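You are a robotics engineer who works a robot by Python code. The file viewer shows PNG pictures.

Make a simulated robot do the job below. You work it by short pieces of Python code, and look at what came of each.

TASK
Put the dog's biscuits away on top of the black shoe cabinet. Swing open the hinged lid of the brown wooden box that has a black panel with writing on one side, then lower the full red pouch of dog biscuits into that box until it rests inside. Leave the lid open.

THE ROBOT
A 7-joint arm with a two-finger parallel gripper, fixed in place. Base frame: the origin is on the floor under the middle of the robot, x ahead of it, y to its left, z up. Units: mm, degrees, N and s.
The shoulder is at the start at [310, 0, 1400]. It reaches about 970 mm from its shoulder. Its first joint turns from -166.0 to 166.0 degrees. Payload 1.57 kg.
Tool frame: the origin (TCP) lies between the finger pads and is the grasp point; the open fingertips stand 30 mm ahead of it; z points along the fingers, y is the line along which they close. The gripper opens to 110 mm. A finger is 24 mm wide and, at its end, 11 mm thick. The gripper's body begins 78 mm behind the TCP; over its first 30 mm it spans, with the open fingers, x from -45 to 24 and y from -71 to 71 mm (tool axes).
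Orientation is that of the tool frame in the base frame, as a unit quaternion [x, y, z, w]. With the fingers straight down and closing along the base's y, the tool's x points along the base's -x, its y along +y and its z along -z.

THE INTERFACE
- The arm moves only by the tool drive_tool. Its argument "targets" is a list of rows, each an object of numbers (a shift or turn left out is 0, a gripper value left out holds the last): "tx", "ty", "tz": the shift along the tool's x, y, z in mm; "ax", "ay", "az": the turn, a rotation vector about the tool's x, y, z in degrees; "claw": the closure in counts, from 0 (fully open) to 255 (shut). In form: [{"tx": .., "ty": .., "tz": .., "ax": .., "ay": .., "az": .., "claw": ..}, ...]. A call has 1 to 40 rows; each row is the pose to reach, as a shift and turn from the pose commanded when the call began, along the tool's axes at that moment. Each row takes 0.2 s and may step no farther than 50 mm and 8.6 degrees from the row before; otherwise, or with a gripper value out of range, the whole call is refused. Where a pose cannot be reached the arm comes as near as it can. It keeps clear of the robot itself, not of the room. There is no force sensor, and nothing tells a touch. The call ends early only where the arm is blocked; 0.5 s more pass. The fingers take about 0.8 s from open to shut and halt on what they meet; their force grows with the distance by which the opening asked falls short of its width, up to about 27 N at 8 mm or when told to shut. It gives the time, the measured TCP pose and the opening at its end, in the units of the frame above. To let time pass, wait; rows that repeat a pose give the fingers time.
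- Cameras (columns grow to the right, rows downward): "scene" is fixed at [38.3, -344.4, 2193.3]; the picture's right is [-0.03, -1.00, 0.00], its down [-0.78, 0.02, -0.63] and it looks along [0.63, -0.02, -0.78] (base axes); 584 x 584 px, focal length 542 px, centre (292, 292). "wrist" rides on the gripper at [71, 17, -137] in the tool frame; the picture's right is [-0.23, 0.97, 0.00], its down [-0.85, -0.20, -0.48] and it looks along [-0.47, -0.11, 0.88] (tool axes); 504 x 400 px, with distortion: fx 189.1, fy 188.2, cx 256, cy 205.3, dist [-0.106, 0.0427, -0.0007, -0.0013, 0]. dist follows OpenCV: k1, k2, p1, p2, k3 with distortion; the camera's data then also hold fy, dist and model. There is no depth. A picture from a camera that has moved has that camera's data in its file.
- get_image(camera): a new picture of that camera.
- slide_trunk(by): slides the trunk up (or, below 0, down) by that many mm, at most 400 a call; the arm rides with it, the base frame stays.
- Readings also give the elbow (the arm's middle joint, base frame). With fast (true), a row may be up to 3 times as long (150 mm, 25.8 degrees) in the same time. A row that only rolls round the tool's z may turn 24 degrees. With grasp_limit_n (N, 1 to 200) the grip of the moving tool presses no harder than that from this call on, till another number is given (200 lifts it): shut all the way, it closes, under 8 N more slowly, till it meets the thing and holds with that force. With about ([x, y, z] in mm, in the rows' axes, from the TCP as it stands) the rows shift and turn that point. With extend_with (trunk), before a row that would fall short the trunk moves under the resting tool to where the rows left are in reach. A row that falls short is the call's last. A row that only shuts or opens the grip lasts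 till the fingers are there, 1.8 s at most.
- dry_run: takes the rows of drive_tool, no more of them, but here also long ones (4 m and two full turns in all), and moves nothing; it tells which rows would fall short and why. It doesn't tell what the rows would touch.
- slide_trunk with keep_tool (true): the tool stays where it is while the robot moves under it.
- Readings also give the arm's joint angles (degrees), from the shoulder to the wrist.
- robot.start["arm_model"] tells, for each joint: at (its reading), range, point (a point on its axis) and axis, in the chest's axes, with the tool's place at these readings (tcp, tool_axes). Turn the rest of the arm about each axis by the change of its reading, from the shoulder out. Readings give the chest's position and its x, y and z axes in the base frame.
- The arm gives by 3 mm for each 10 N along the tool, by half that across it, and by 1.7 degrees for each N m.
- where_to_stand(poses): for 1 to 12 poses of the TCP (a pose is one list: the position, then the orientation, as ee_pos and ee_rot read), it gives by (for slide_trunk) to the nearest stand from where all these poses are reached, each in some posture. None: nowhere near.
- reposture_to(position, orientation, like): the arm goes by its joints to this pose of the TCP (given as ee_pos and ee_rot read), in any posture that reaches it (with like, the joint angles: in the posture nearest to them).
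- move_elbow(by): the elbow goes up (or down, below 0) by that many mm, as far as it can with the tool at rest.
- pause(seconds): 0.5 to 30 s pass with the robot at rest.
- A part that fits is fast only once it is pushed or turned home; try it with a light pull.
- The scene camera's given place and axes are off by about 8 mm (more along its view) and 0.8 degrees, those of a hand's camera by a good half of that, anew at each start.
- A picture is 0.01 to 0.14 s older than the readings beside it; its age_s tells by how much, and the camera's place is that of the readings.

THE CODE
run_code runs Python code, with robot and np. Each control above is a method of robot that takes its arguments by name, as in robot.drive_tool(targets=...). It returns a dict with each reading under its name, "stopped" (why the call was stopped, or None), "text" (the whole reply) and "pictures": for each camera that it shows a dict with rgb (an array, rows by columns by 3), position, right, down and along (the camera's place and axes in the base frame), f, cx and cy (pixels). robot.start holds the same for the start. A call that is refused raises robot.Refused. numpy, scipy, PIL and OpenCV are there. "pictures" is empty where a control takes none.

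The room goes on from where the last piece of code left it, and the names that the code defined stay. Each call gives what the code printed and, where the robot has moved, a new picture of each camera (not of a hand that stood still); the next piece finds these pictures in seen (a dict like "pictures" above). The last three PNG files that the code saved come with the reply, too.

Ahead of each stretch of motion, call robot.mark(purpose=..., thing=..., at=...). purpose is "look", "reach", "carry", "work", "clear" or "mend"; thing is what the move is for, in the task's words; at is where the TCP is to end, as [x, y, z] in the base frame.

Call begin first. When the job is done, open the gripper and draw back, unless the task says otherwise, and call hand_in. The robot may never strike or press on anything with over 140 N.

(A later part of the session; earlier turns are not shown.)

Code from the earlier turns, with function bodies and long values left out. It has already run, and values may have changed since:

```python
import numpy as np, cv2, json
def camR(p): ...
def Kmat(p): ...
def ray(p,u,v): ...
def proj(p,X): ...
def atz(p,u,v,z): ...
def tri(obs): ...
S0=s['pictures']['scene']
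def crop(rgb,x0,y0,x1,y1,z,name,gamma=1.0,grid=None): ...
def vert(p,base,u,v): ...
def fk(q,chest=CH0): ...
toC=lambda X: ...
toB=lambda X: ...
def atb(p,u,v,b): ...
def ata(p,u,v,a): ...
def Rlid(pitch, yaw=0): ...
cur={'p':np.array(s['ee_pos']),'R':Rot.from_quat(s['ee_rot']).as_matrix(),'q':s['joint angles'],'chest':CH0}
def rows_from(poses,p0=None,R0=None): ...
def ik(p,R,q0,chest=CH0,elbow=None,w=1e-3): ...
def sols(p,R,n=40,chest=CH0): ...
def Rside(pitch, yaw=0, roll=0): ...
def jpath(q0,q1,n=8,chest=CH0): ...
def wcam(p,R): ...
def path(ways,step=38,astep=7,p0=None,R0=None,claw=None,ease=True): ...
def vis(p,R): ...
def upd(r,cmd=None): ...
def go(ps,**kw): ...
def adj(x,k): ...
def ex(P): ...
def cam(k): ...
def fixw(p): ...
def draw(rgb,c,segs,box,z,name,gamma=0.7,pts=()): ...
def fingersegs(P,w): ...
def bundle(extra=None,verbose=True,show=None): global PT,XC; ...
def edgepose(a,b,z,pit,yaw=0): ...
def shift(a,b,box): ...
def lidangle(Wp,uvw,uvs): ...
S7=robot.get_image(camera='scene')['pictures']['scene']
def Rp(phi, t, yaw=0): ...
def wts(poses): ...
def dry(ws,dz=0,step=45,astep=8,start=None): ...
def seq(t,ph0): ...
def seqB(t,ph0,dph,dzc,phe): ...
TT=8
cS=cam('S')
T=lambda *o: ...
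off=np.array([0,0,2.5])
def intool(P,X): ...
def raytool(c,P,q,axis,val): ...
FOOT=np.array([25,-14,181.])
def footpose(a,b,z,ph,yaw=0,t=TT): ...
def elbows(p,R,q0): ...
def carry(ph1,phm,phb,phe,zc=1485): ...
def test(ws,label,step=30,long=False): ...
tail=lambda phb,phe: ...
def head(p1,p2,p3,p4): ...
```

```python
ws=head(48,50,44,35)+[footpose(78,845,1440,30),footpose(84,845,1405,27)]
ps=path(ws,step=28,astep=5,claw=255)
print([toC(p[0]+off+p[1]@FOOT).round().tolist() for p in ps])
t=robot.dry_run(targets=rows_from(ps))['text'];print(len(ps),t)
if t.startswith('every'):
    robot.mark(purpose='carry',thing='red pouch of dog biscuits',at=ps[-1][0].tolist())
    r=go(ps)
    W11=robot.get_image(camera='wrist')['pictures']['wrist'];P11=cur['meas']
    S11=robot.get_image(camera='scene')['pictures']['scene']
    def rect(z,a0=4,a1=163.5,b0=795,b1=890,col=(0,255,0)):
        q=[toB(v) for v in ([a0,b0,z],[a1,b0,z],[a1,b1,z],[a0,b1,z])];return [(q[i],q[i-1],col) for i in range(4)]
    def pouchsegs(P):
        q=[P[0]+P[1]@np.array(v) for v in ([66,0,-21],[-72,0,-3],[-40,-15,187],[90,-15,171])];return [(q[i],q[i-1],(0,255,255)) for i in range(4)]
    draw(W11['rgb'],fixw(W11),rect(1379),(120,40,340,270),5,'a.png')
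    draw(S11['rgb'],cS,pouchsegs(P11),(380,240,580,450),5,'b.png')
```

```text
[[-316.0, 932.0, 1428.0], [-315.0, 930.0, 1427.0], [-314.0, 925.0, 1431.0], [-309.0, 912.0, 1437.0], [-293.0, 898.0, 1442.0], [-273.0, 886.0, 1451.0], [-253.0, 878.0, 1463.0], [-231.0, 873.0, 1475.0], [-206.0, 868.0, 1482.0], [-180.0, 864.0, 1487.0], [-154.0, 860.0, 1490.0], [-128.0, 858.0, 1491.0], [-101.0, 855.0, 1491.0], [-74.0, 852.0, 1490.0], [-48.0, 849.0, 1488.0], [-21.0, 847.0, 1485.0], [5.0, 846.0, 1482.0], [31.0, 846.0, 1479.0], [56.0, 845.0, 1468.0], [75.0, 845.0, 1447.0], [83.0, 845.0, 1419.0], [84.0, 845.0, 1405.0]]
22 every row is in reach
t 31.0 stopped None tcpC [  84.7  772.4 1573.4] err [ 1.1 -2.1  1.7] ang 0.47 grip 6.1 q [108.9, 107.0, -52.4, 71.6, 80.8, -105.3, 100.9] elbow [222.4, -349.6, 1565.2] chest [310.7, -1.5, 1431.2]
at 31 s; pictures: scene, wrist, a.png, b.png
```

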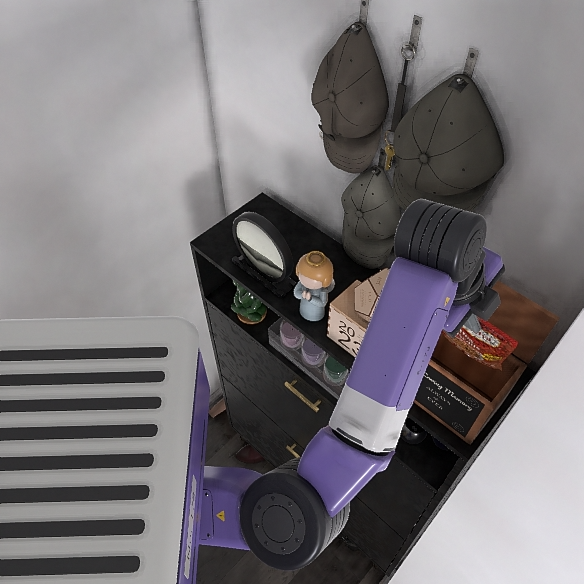

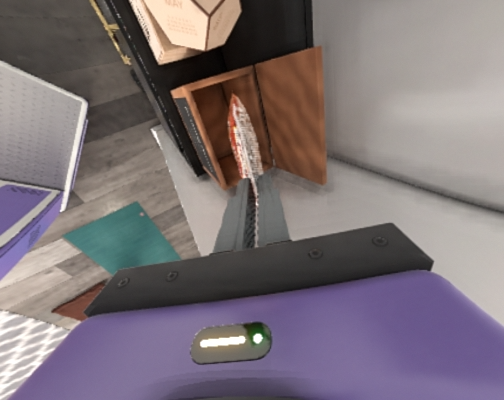

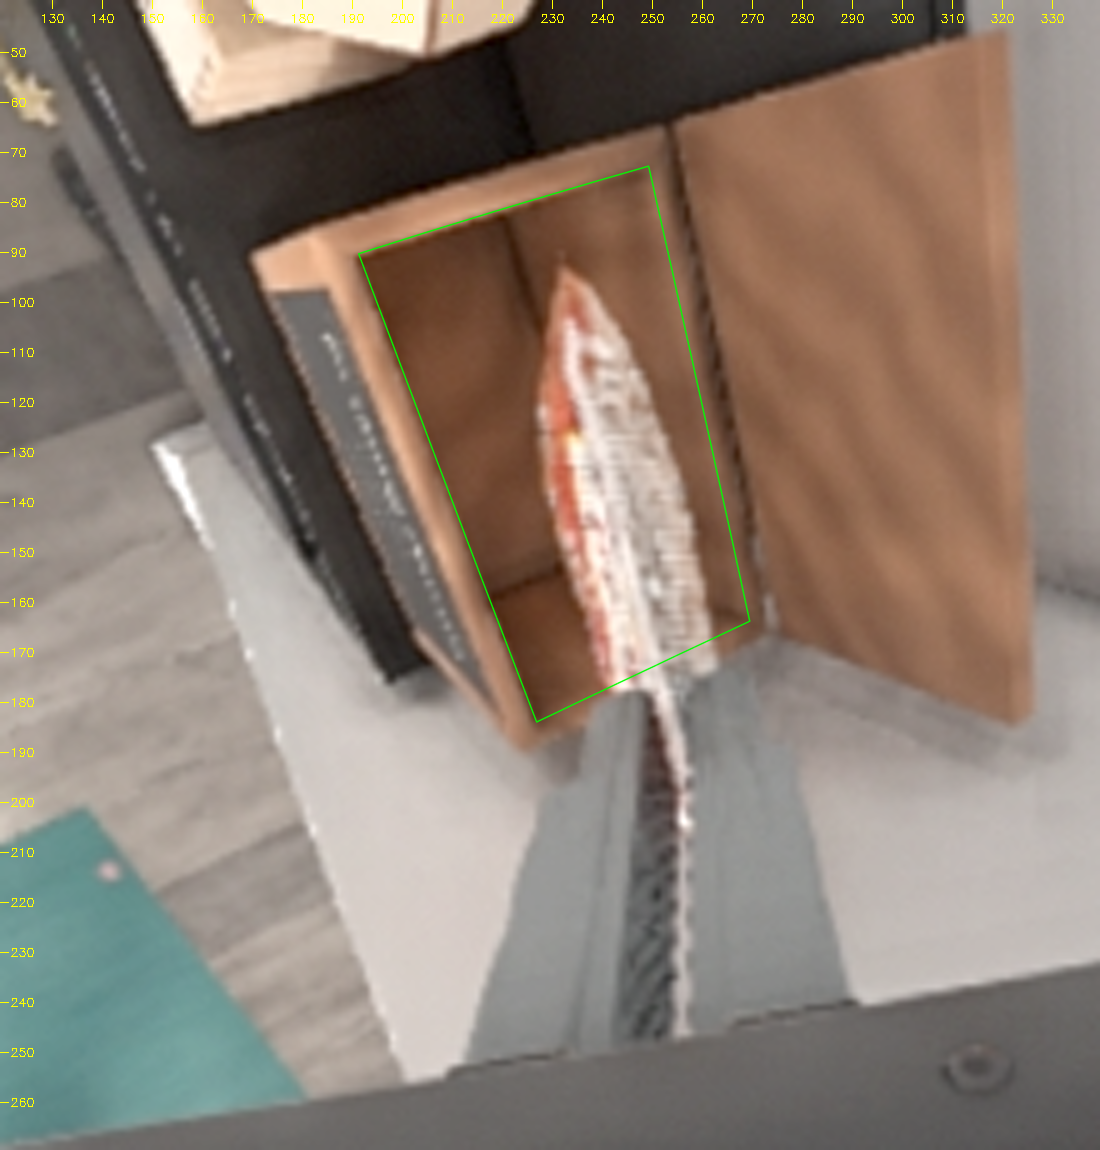

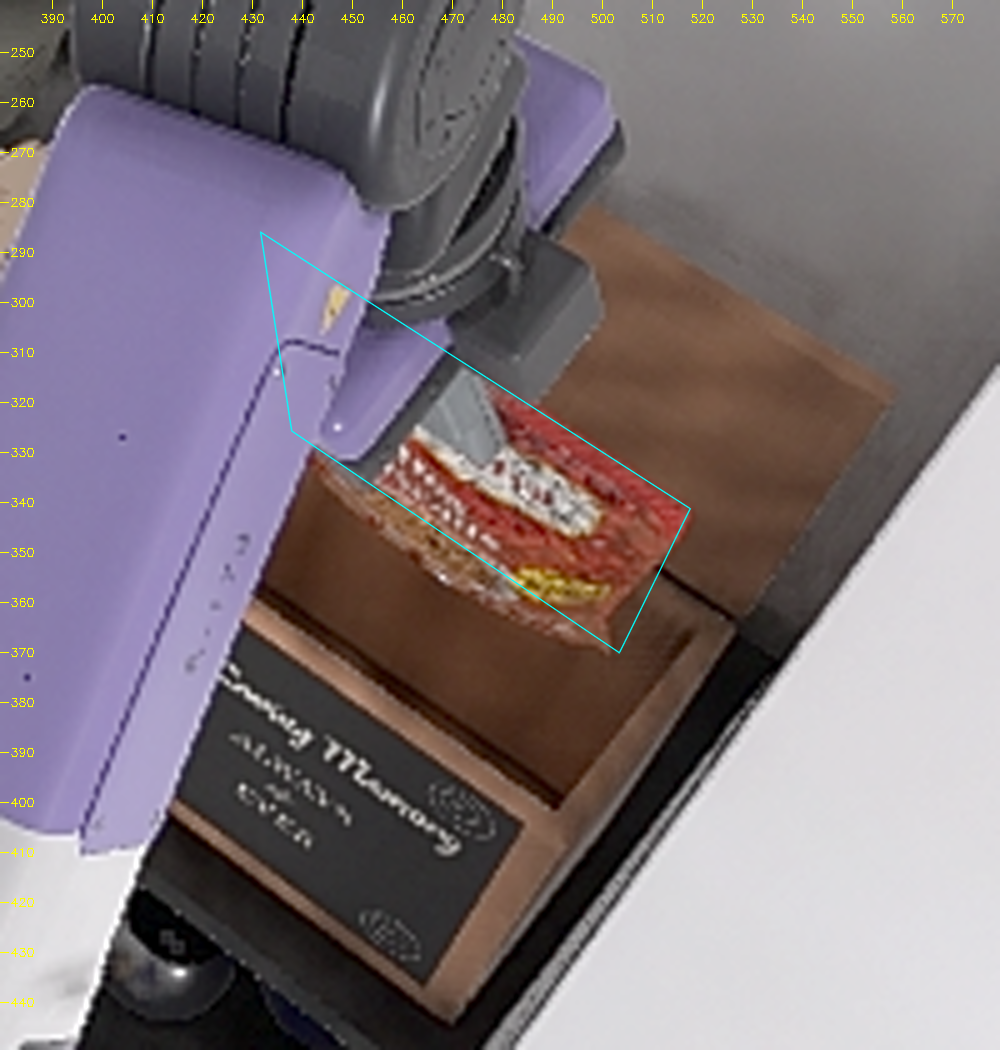

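```python
off=cur['meas'][0]-cur['p']
ws=[footpose(82,847,1370,23),footpose(82,849,1320,16),footpose(82,846,1275,9),footpose(82,843,1250,6),footpose(82,842,1239,5)]
ps=path(ws,step=16,astep=4,claw=255)
print([toC(p[0]+off+p[1]@FOOT).round().tolist() for p in ps])
t=robot.dry_run(targets=rows_from(ps))['text'];print(len(ps),t)
if t.startswith('every'):
    robot.mark(purpose='carry',thing='red pouch of dog biscuits',at=ps[-1][0].tolist())
    r=go(ps)
    W12=robot.get_image(camera='wrist')['pictures']['wrist'];P12=cur['meas']
    S12=robot.get_image(camera='scene')['pictures']['scene']
    print('foot',toC(P12[0]+P12[1]@FOOT))
    draw(W12['rgb'],fixw(W12),rect(1379),(120,20,380,270),4,'a.png')
    draw(S12['rgb'],cS,pouchsegs(P12),(380,240,580,450),5,'b.png')
```

```text
[[84.0, 844.0, 1397.0], [82.0, 846.0, 1381.0], [82.0, 847.0, 1366.0], [82.0, 848.0, 1351.0], [82.0, 849.0, 1336.0], [82.0, 849.0, 1321.0], [82.0, 849.0, 1306.0], [82.0, 848.0, 1291.0], [82.0, 846.0, 1276.0], [82.0, 845.0, 1261.0], [82.0, 843.0, 1246.0], [82.0, 842.0, 1239.0]]
12 every row is in reach
t 33.8 stopped None tcpC [  80.7  841.1 1426.7] err [ 0.3 -1.   6.2] ang 0.54 grip 5.6 q [89.8, 103.2, -68.9, 43.6, 75.4, -108.3, 87.8] elbow [348.1, -366.7, 1534.4] chest [310.8, -2.2, 1432.5]
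foot [  81.4  844.8 1243.5]
at 34 s; pictures: scene, wrist, a.png, b.png
```

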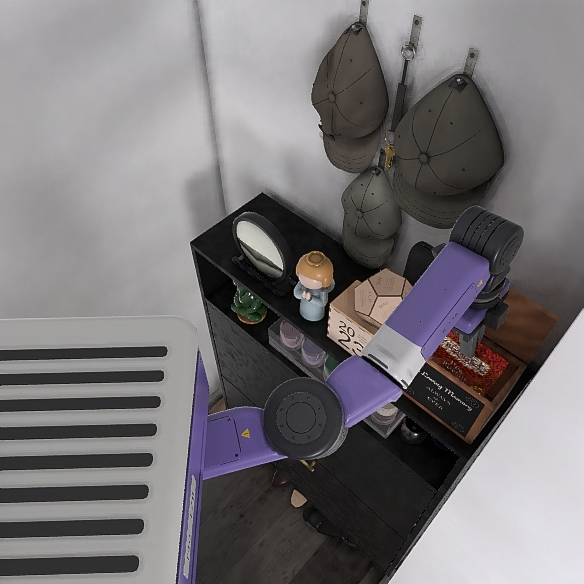

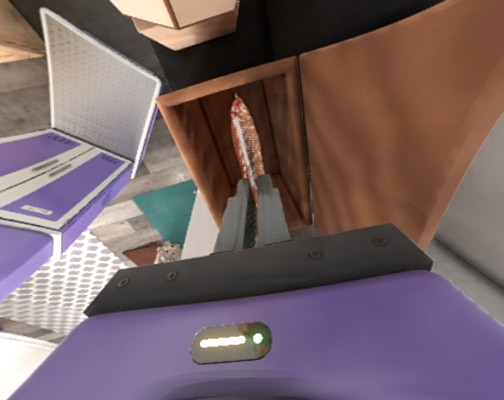

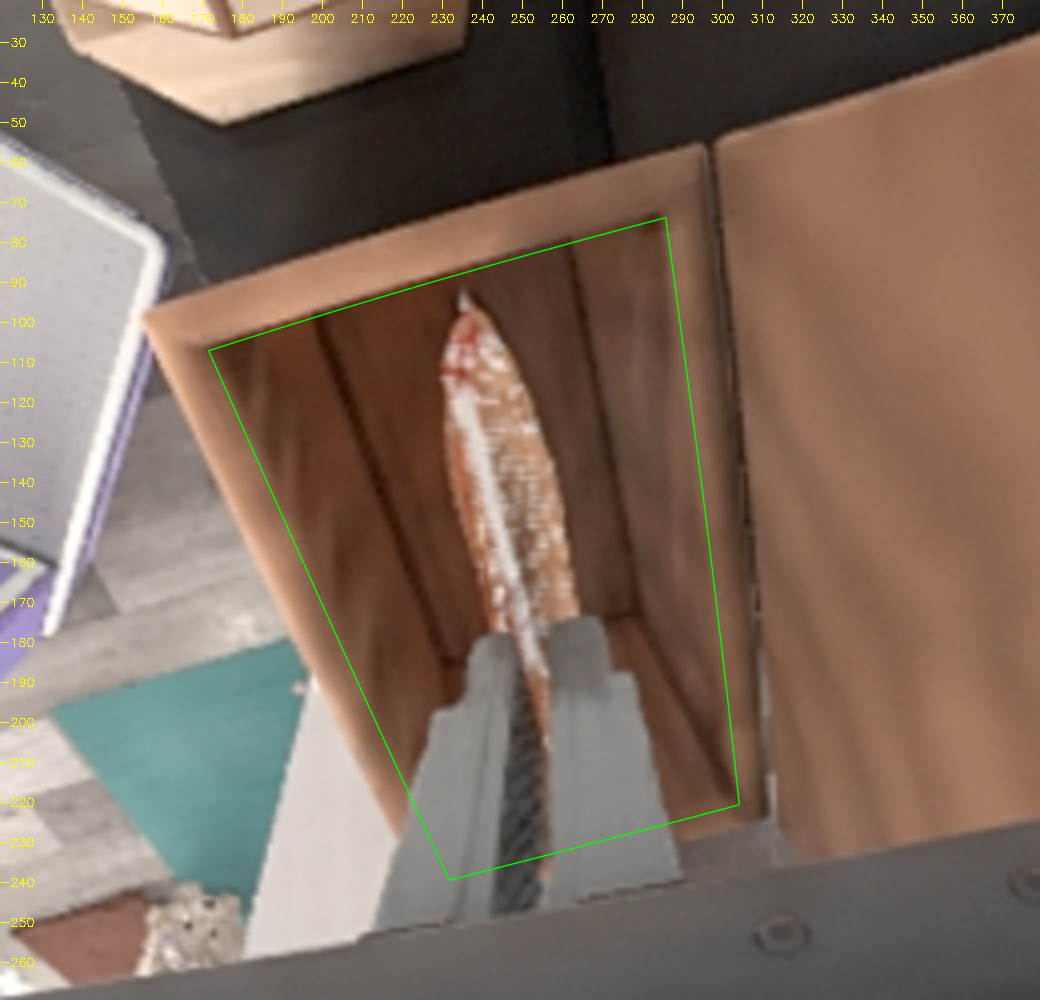

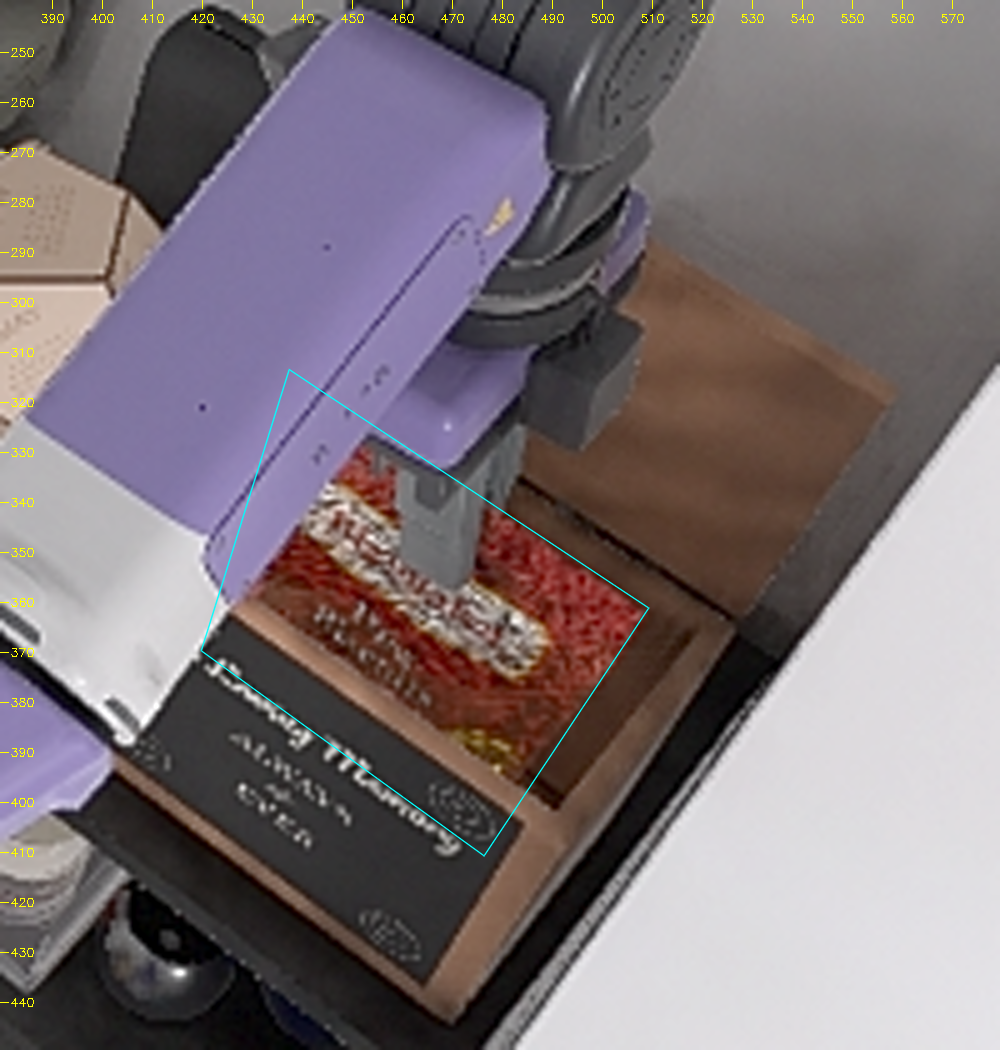

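```python
c12=fixw(W12)
print('floor',atb(c12,266,100,890),atb(c12,277,165,890),atb(c12,205,118,795),atb(c12,228,178,795))
off=np.array([0,0,3.])
rel=[[cur['p'],cur['R'],200],[cur['p'],cur['R'],125]]
ws=[([80,834,1485],Rp(10,TT)),([72,790,1525],Rp(24,TT)),([55,715,1525],Rp(42,TT))]
ps=path([(toB(p)-off,R) for p,R in ws],step=28,astep=6)
for p in ps:p[2]=125 if toC(p[0])[1]>815 else 0
ps=rel+ps
print([(toC(p[0]).round().tolist(),p[2]) for p in ps])
t=robot.dry_run(targets=rows_from(ps))['text'];print(len(ps),t)
if t.startswith('every'):
    robot.mark(purpose='clear',thing='red pouch of dog biscuits',at=ps[-1][0].tolist())
    r=go(ps)
    W13=robot.get_image(camera='wrist')['pictures']['wrist'];P13=cur['meas']
    S13=robot.get_image(camera='scene')['pictures']['scene']
    crop(W13['rgb'],100,0,380,270,4,'a.png',0.7,20)
    crop(S13['rgb'],380,230,580,450,5,'b.png',0.6,10)
```

```text
floor [  38.   890.  1239.4] [ 157.7  890.  1218.4] [  38.   795.  1245.4] [ 147.6  795.  1237.8]
[([80.0, 842.0, 1421.0], 200), ([80.0, 842.0, 1421.0], 125), ([80.0, 842.0, 1434.0], 125), ([80.0, 839.0, 1460.0], 125), ([80.0, 833.0, 1485.0], 125), ([77.0, 818.0, 1507.0], 125), ([73.0, 797.0, 1521.0], 0), ([69.0, 776.0, 1522.0], 0), ([64.0, 753.0, 1522.0], 0), ([58.0, 728.0, 1522.0], 0), ([55.0, 715.0, 1522.0], 0)]
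11 every row is in reach
t 37.5 stopped None tcpC [  55.   714.3 1523.7] err [ 0.  -0.7  1.7] ang 0.38 grip 109.7 q [122.8, 92.8, -47.4, 106.6, 77.1, -97.1, 117.1] elbow [129.7, -332.4, 1480.8] chest [310.4, -1.3, 1434.3]
at 38 s; pictures: scene, wrist, a.png, b.png
```

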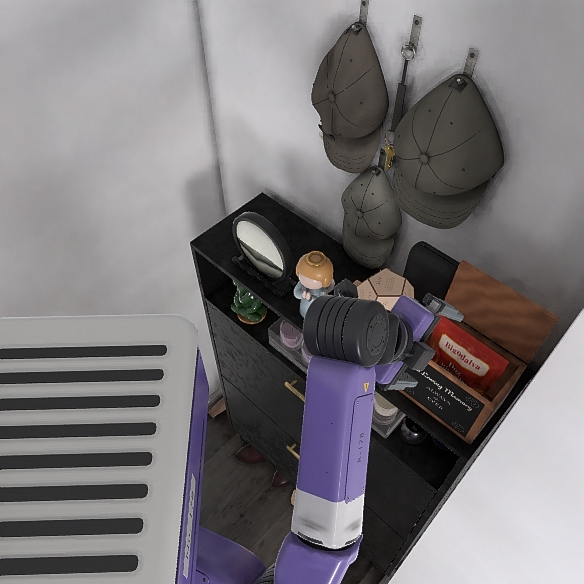

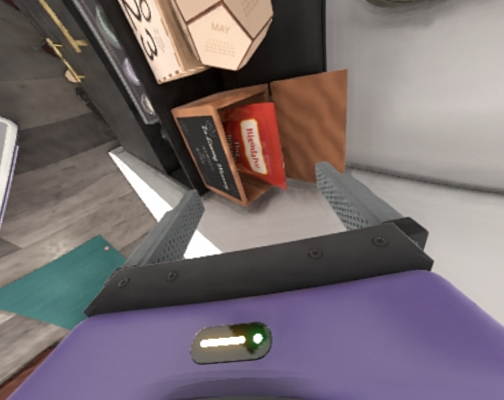

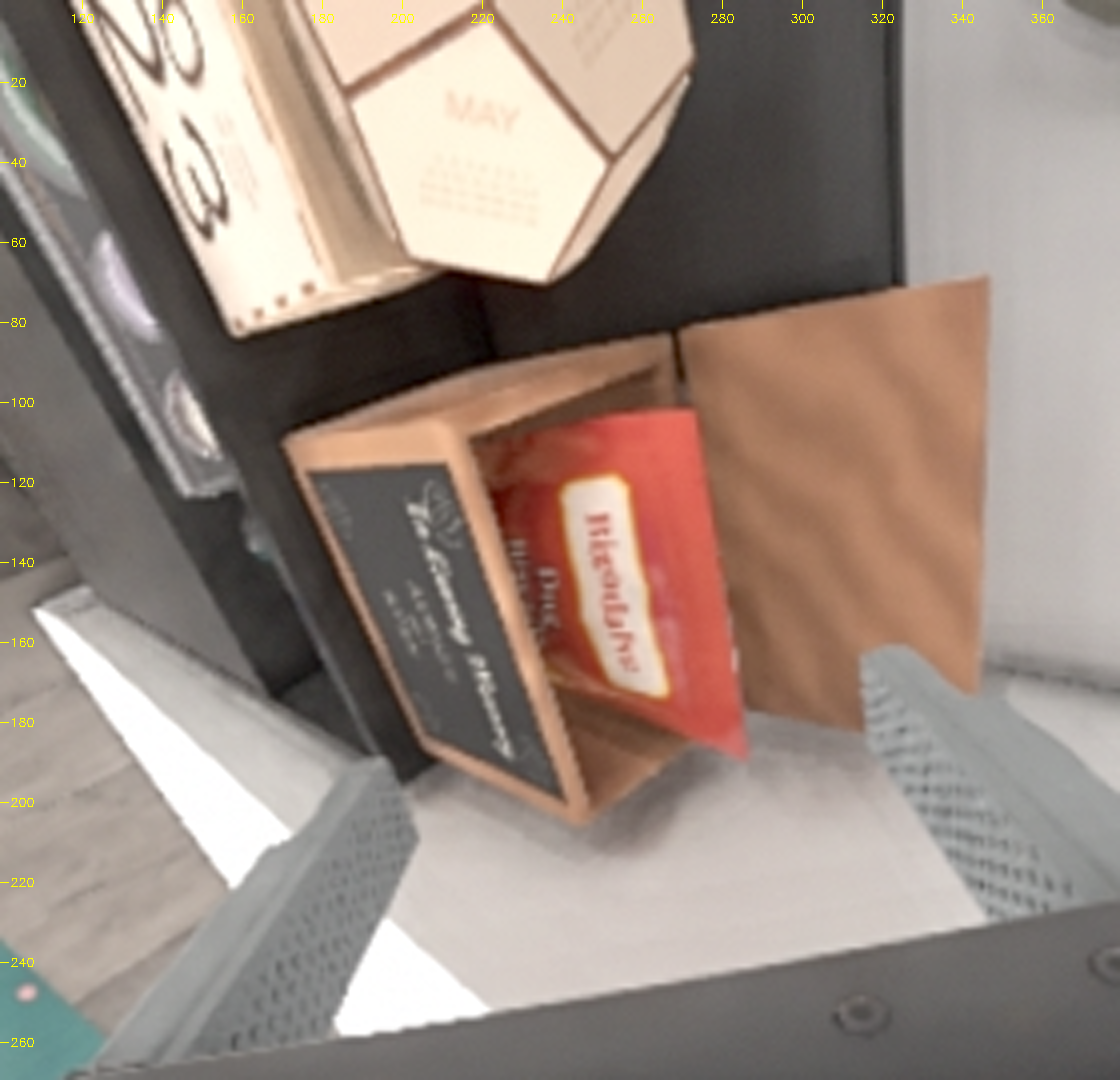

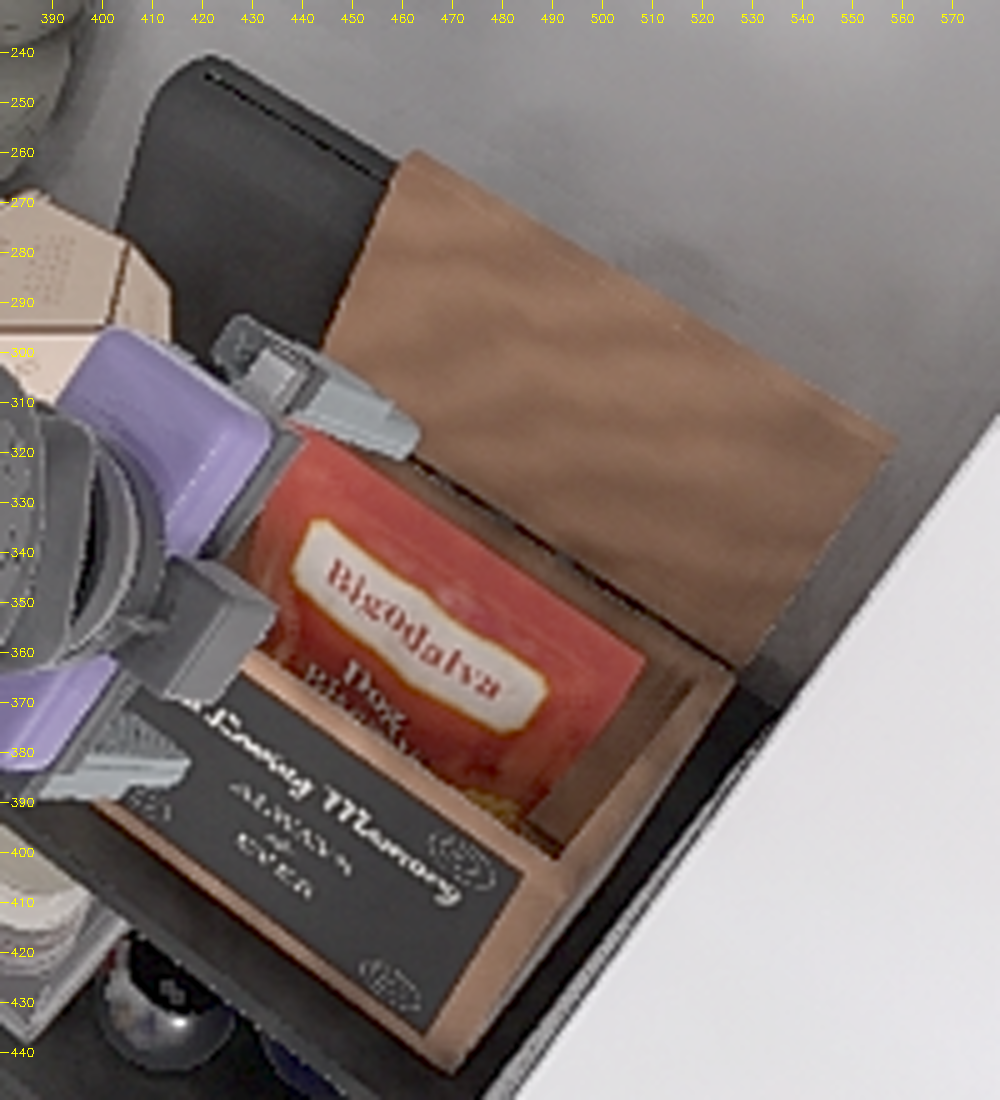

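```python
c13=fixw(W13)
print('top right corner',*T((cS,508.7,361.7),(c13,286,189)),'top left',*T((cS,438,313.5),(c13,273,101.5)))
for n,bx in {'box':(455,415,485,448),'black':(402,236,440,262),'mirror':(228,205,295,290),'figurine':(296,262,330,280),'calendar':(372,272,398,292),'capL':(315,40,385,170),'capS':(345,165,400,265),'capR':(400,80,505,225)}.items():
    print(n,shift(S0['rgb'],S13['rgb'],bx))
print('lid vs after opening',shift(S7['rgb'],S13['rgb'],(520,295,565,345)))
```

```text
top right corner [ 151.2  842.  1434.3] [0.0, 0.0] top left [  12.4  843.6 1436.2] [1.2, 1.2]
box [-0.009999999776482582, -0.0]
black [2.5899999141693115, -2.4100000858306885]
mirror [-0.009999999776482582, -0.029999999329447746]
figurine [-0.07999999821186066, -0.009999999776482582]
calendar [0.029999999329447746, 0.029999999329447746]
capL [0.009999999776482582, -0.029999999329447746]
capS [0.0, -0.019999999552965164]
capR [0.05999999865889549, 0.019999999552965164]
lid vs after opening [0.03999999910593033, 0.05999999865889549]
at 38 s; pictures: none, as the robot has not moved
```

Request:
hand_in()

```text
Handed in.
```

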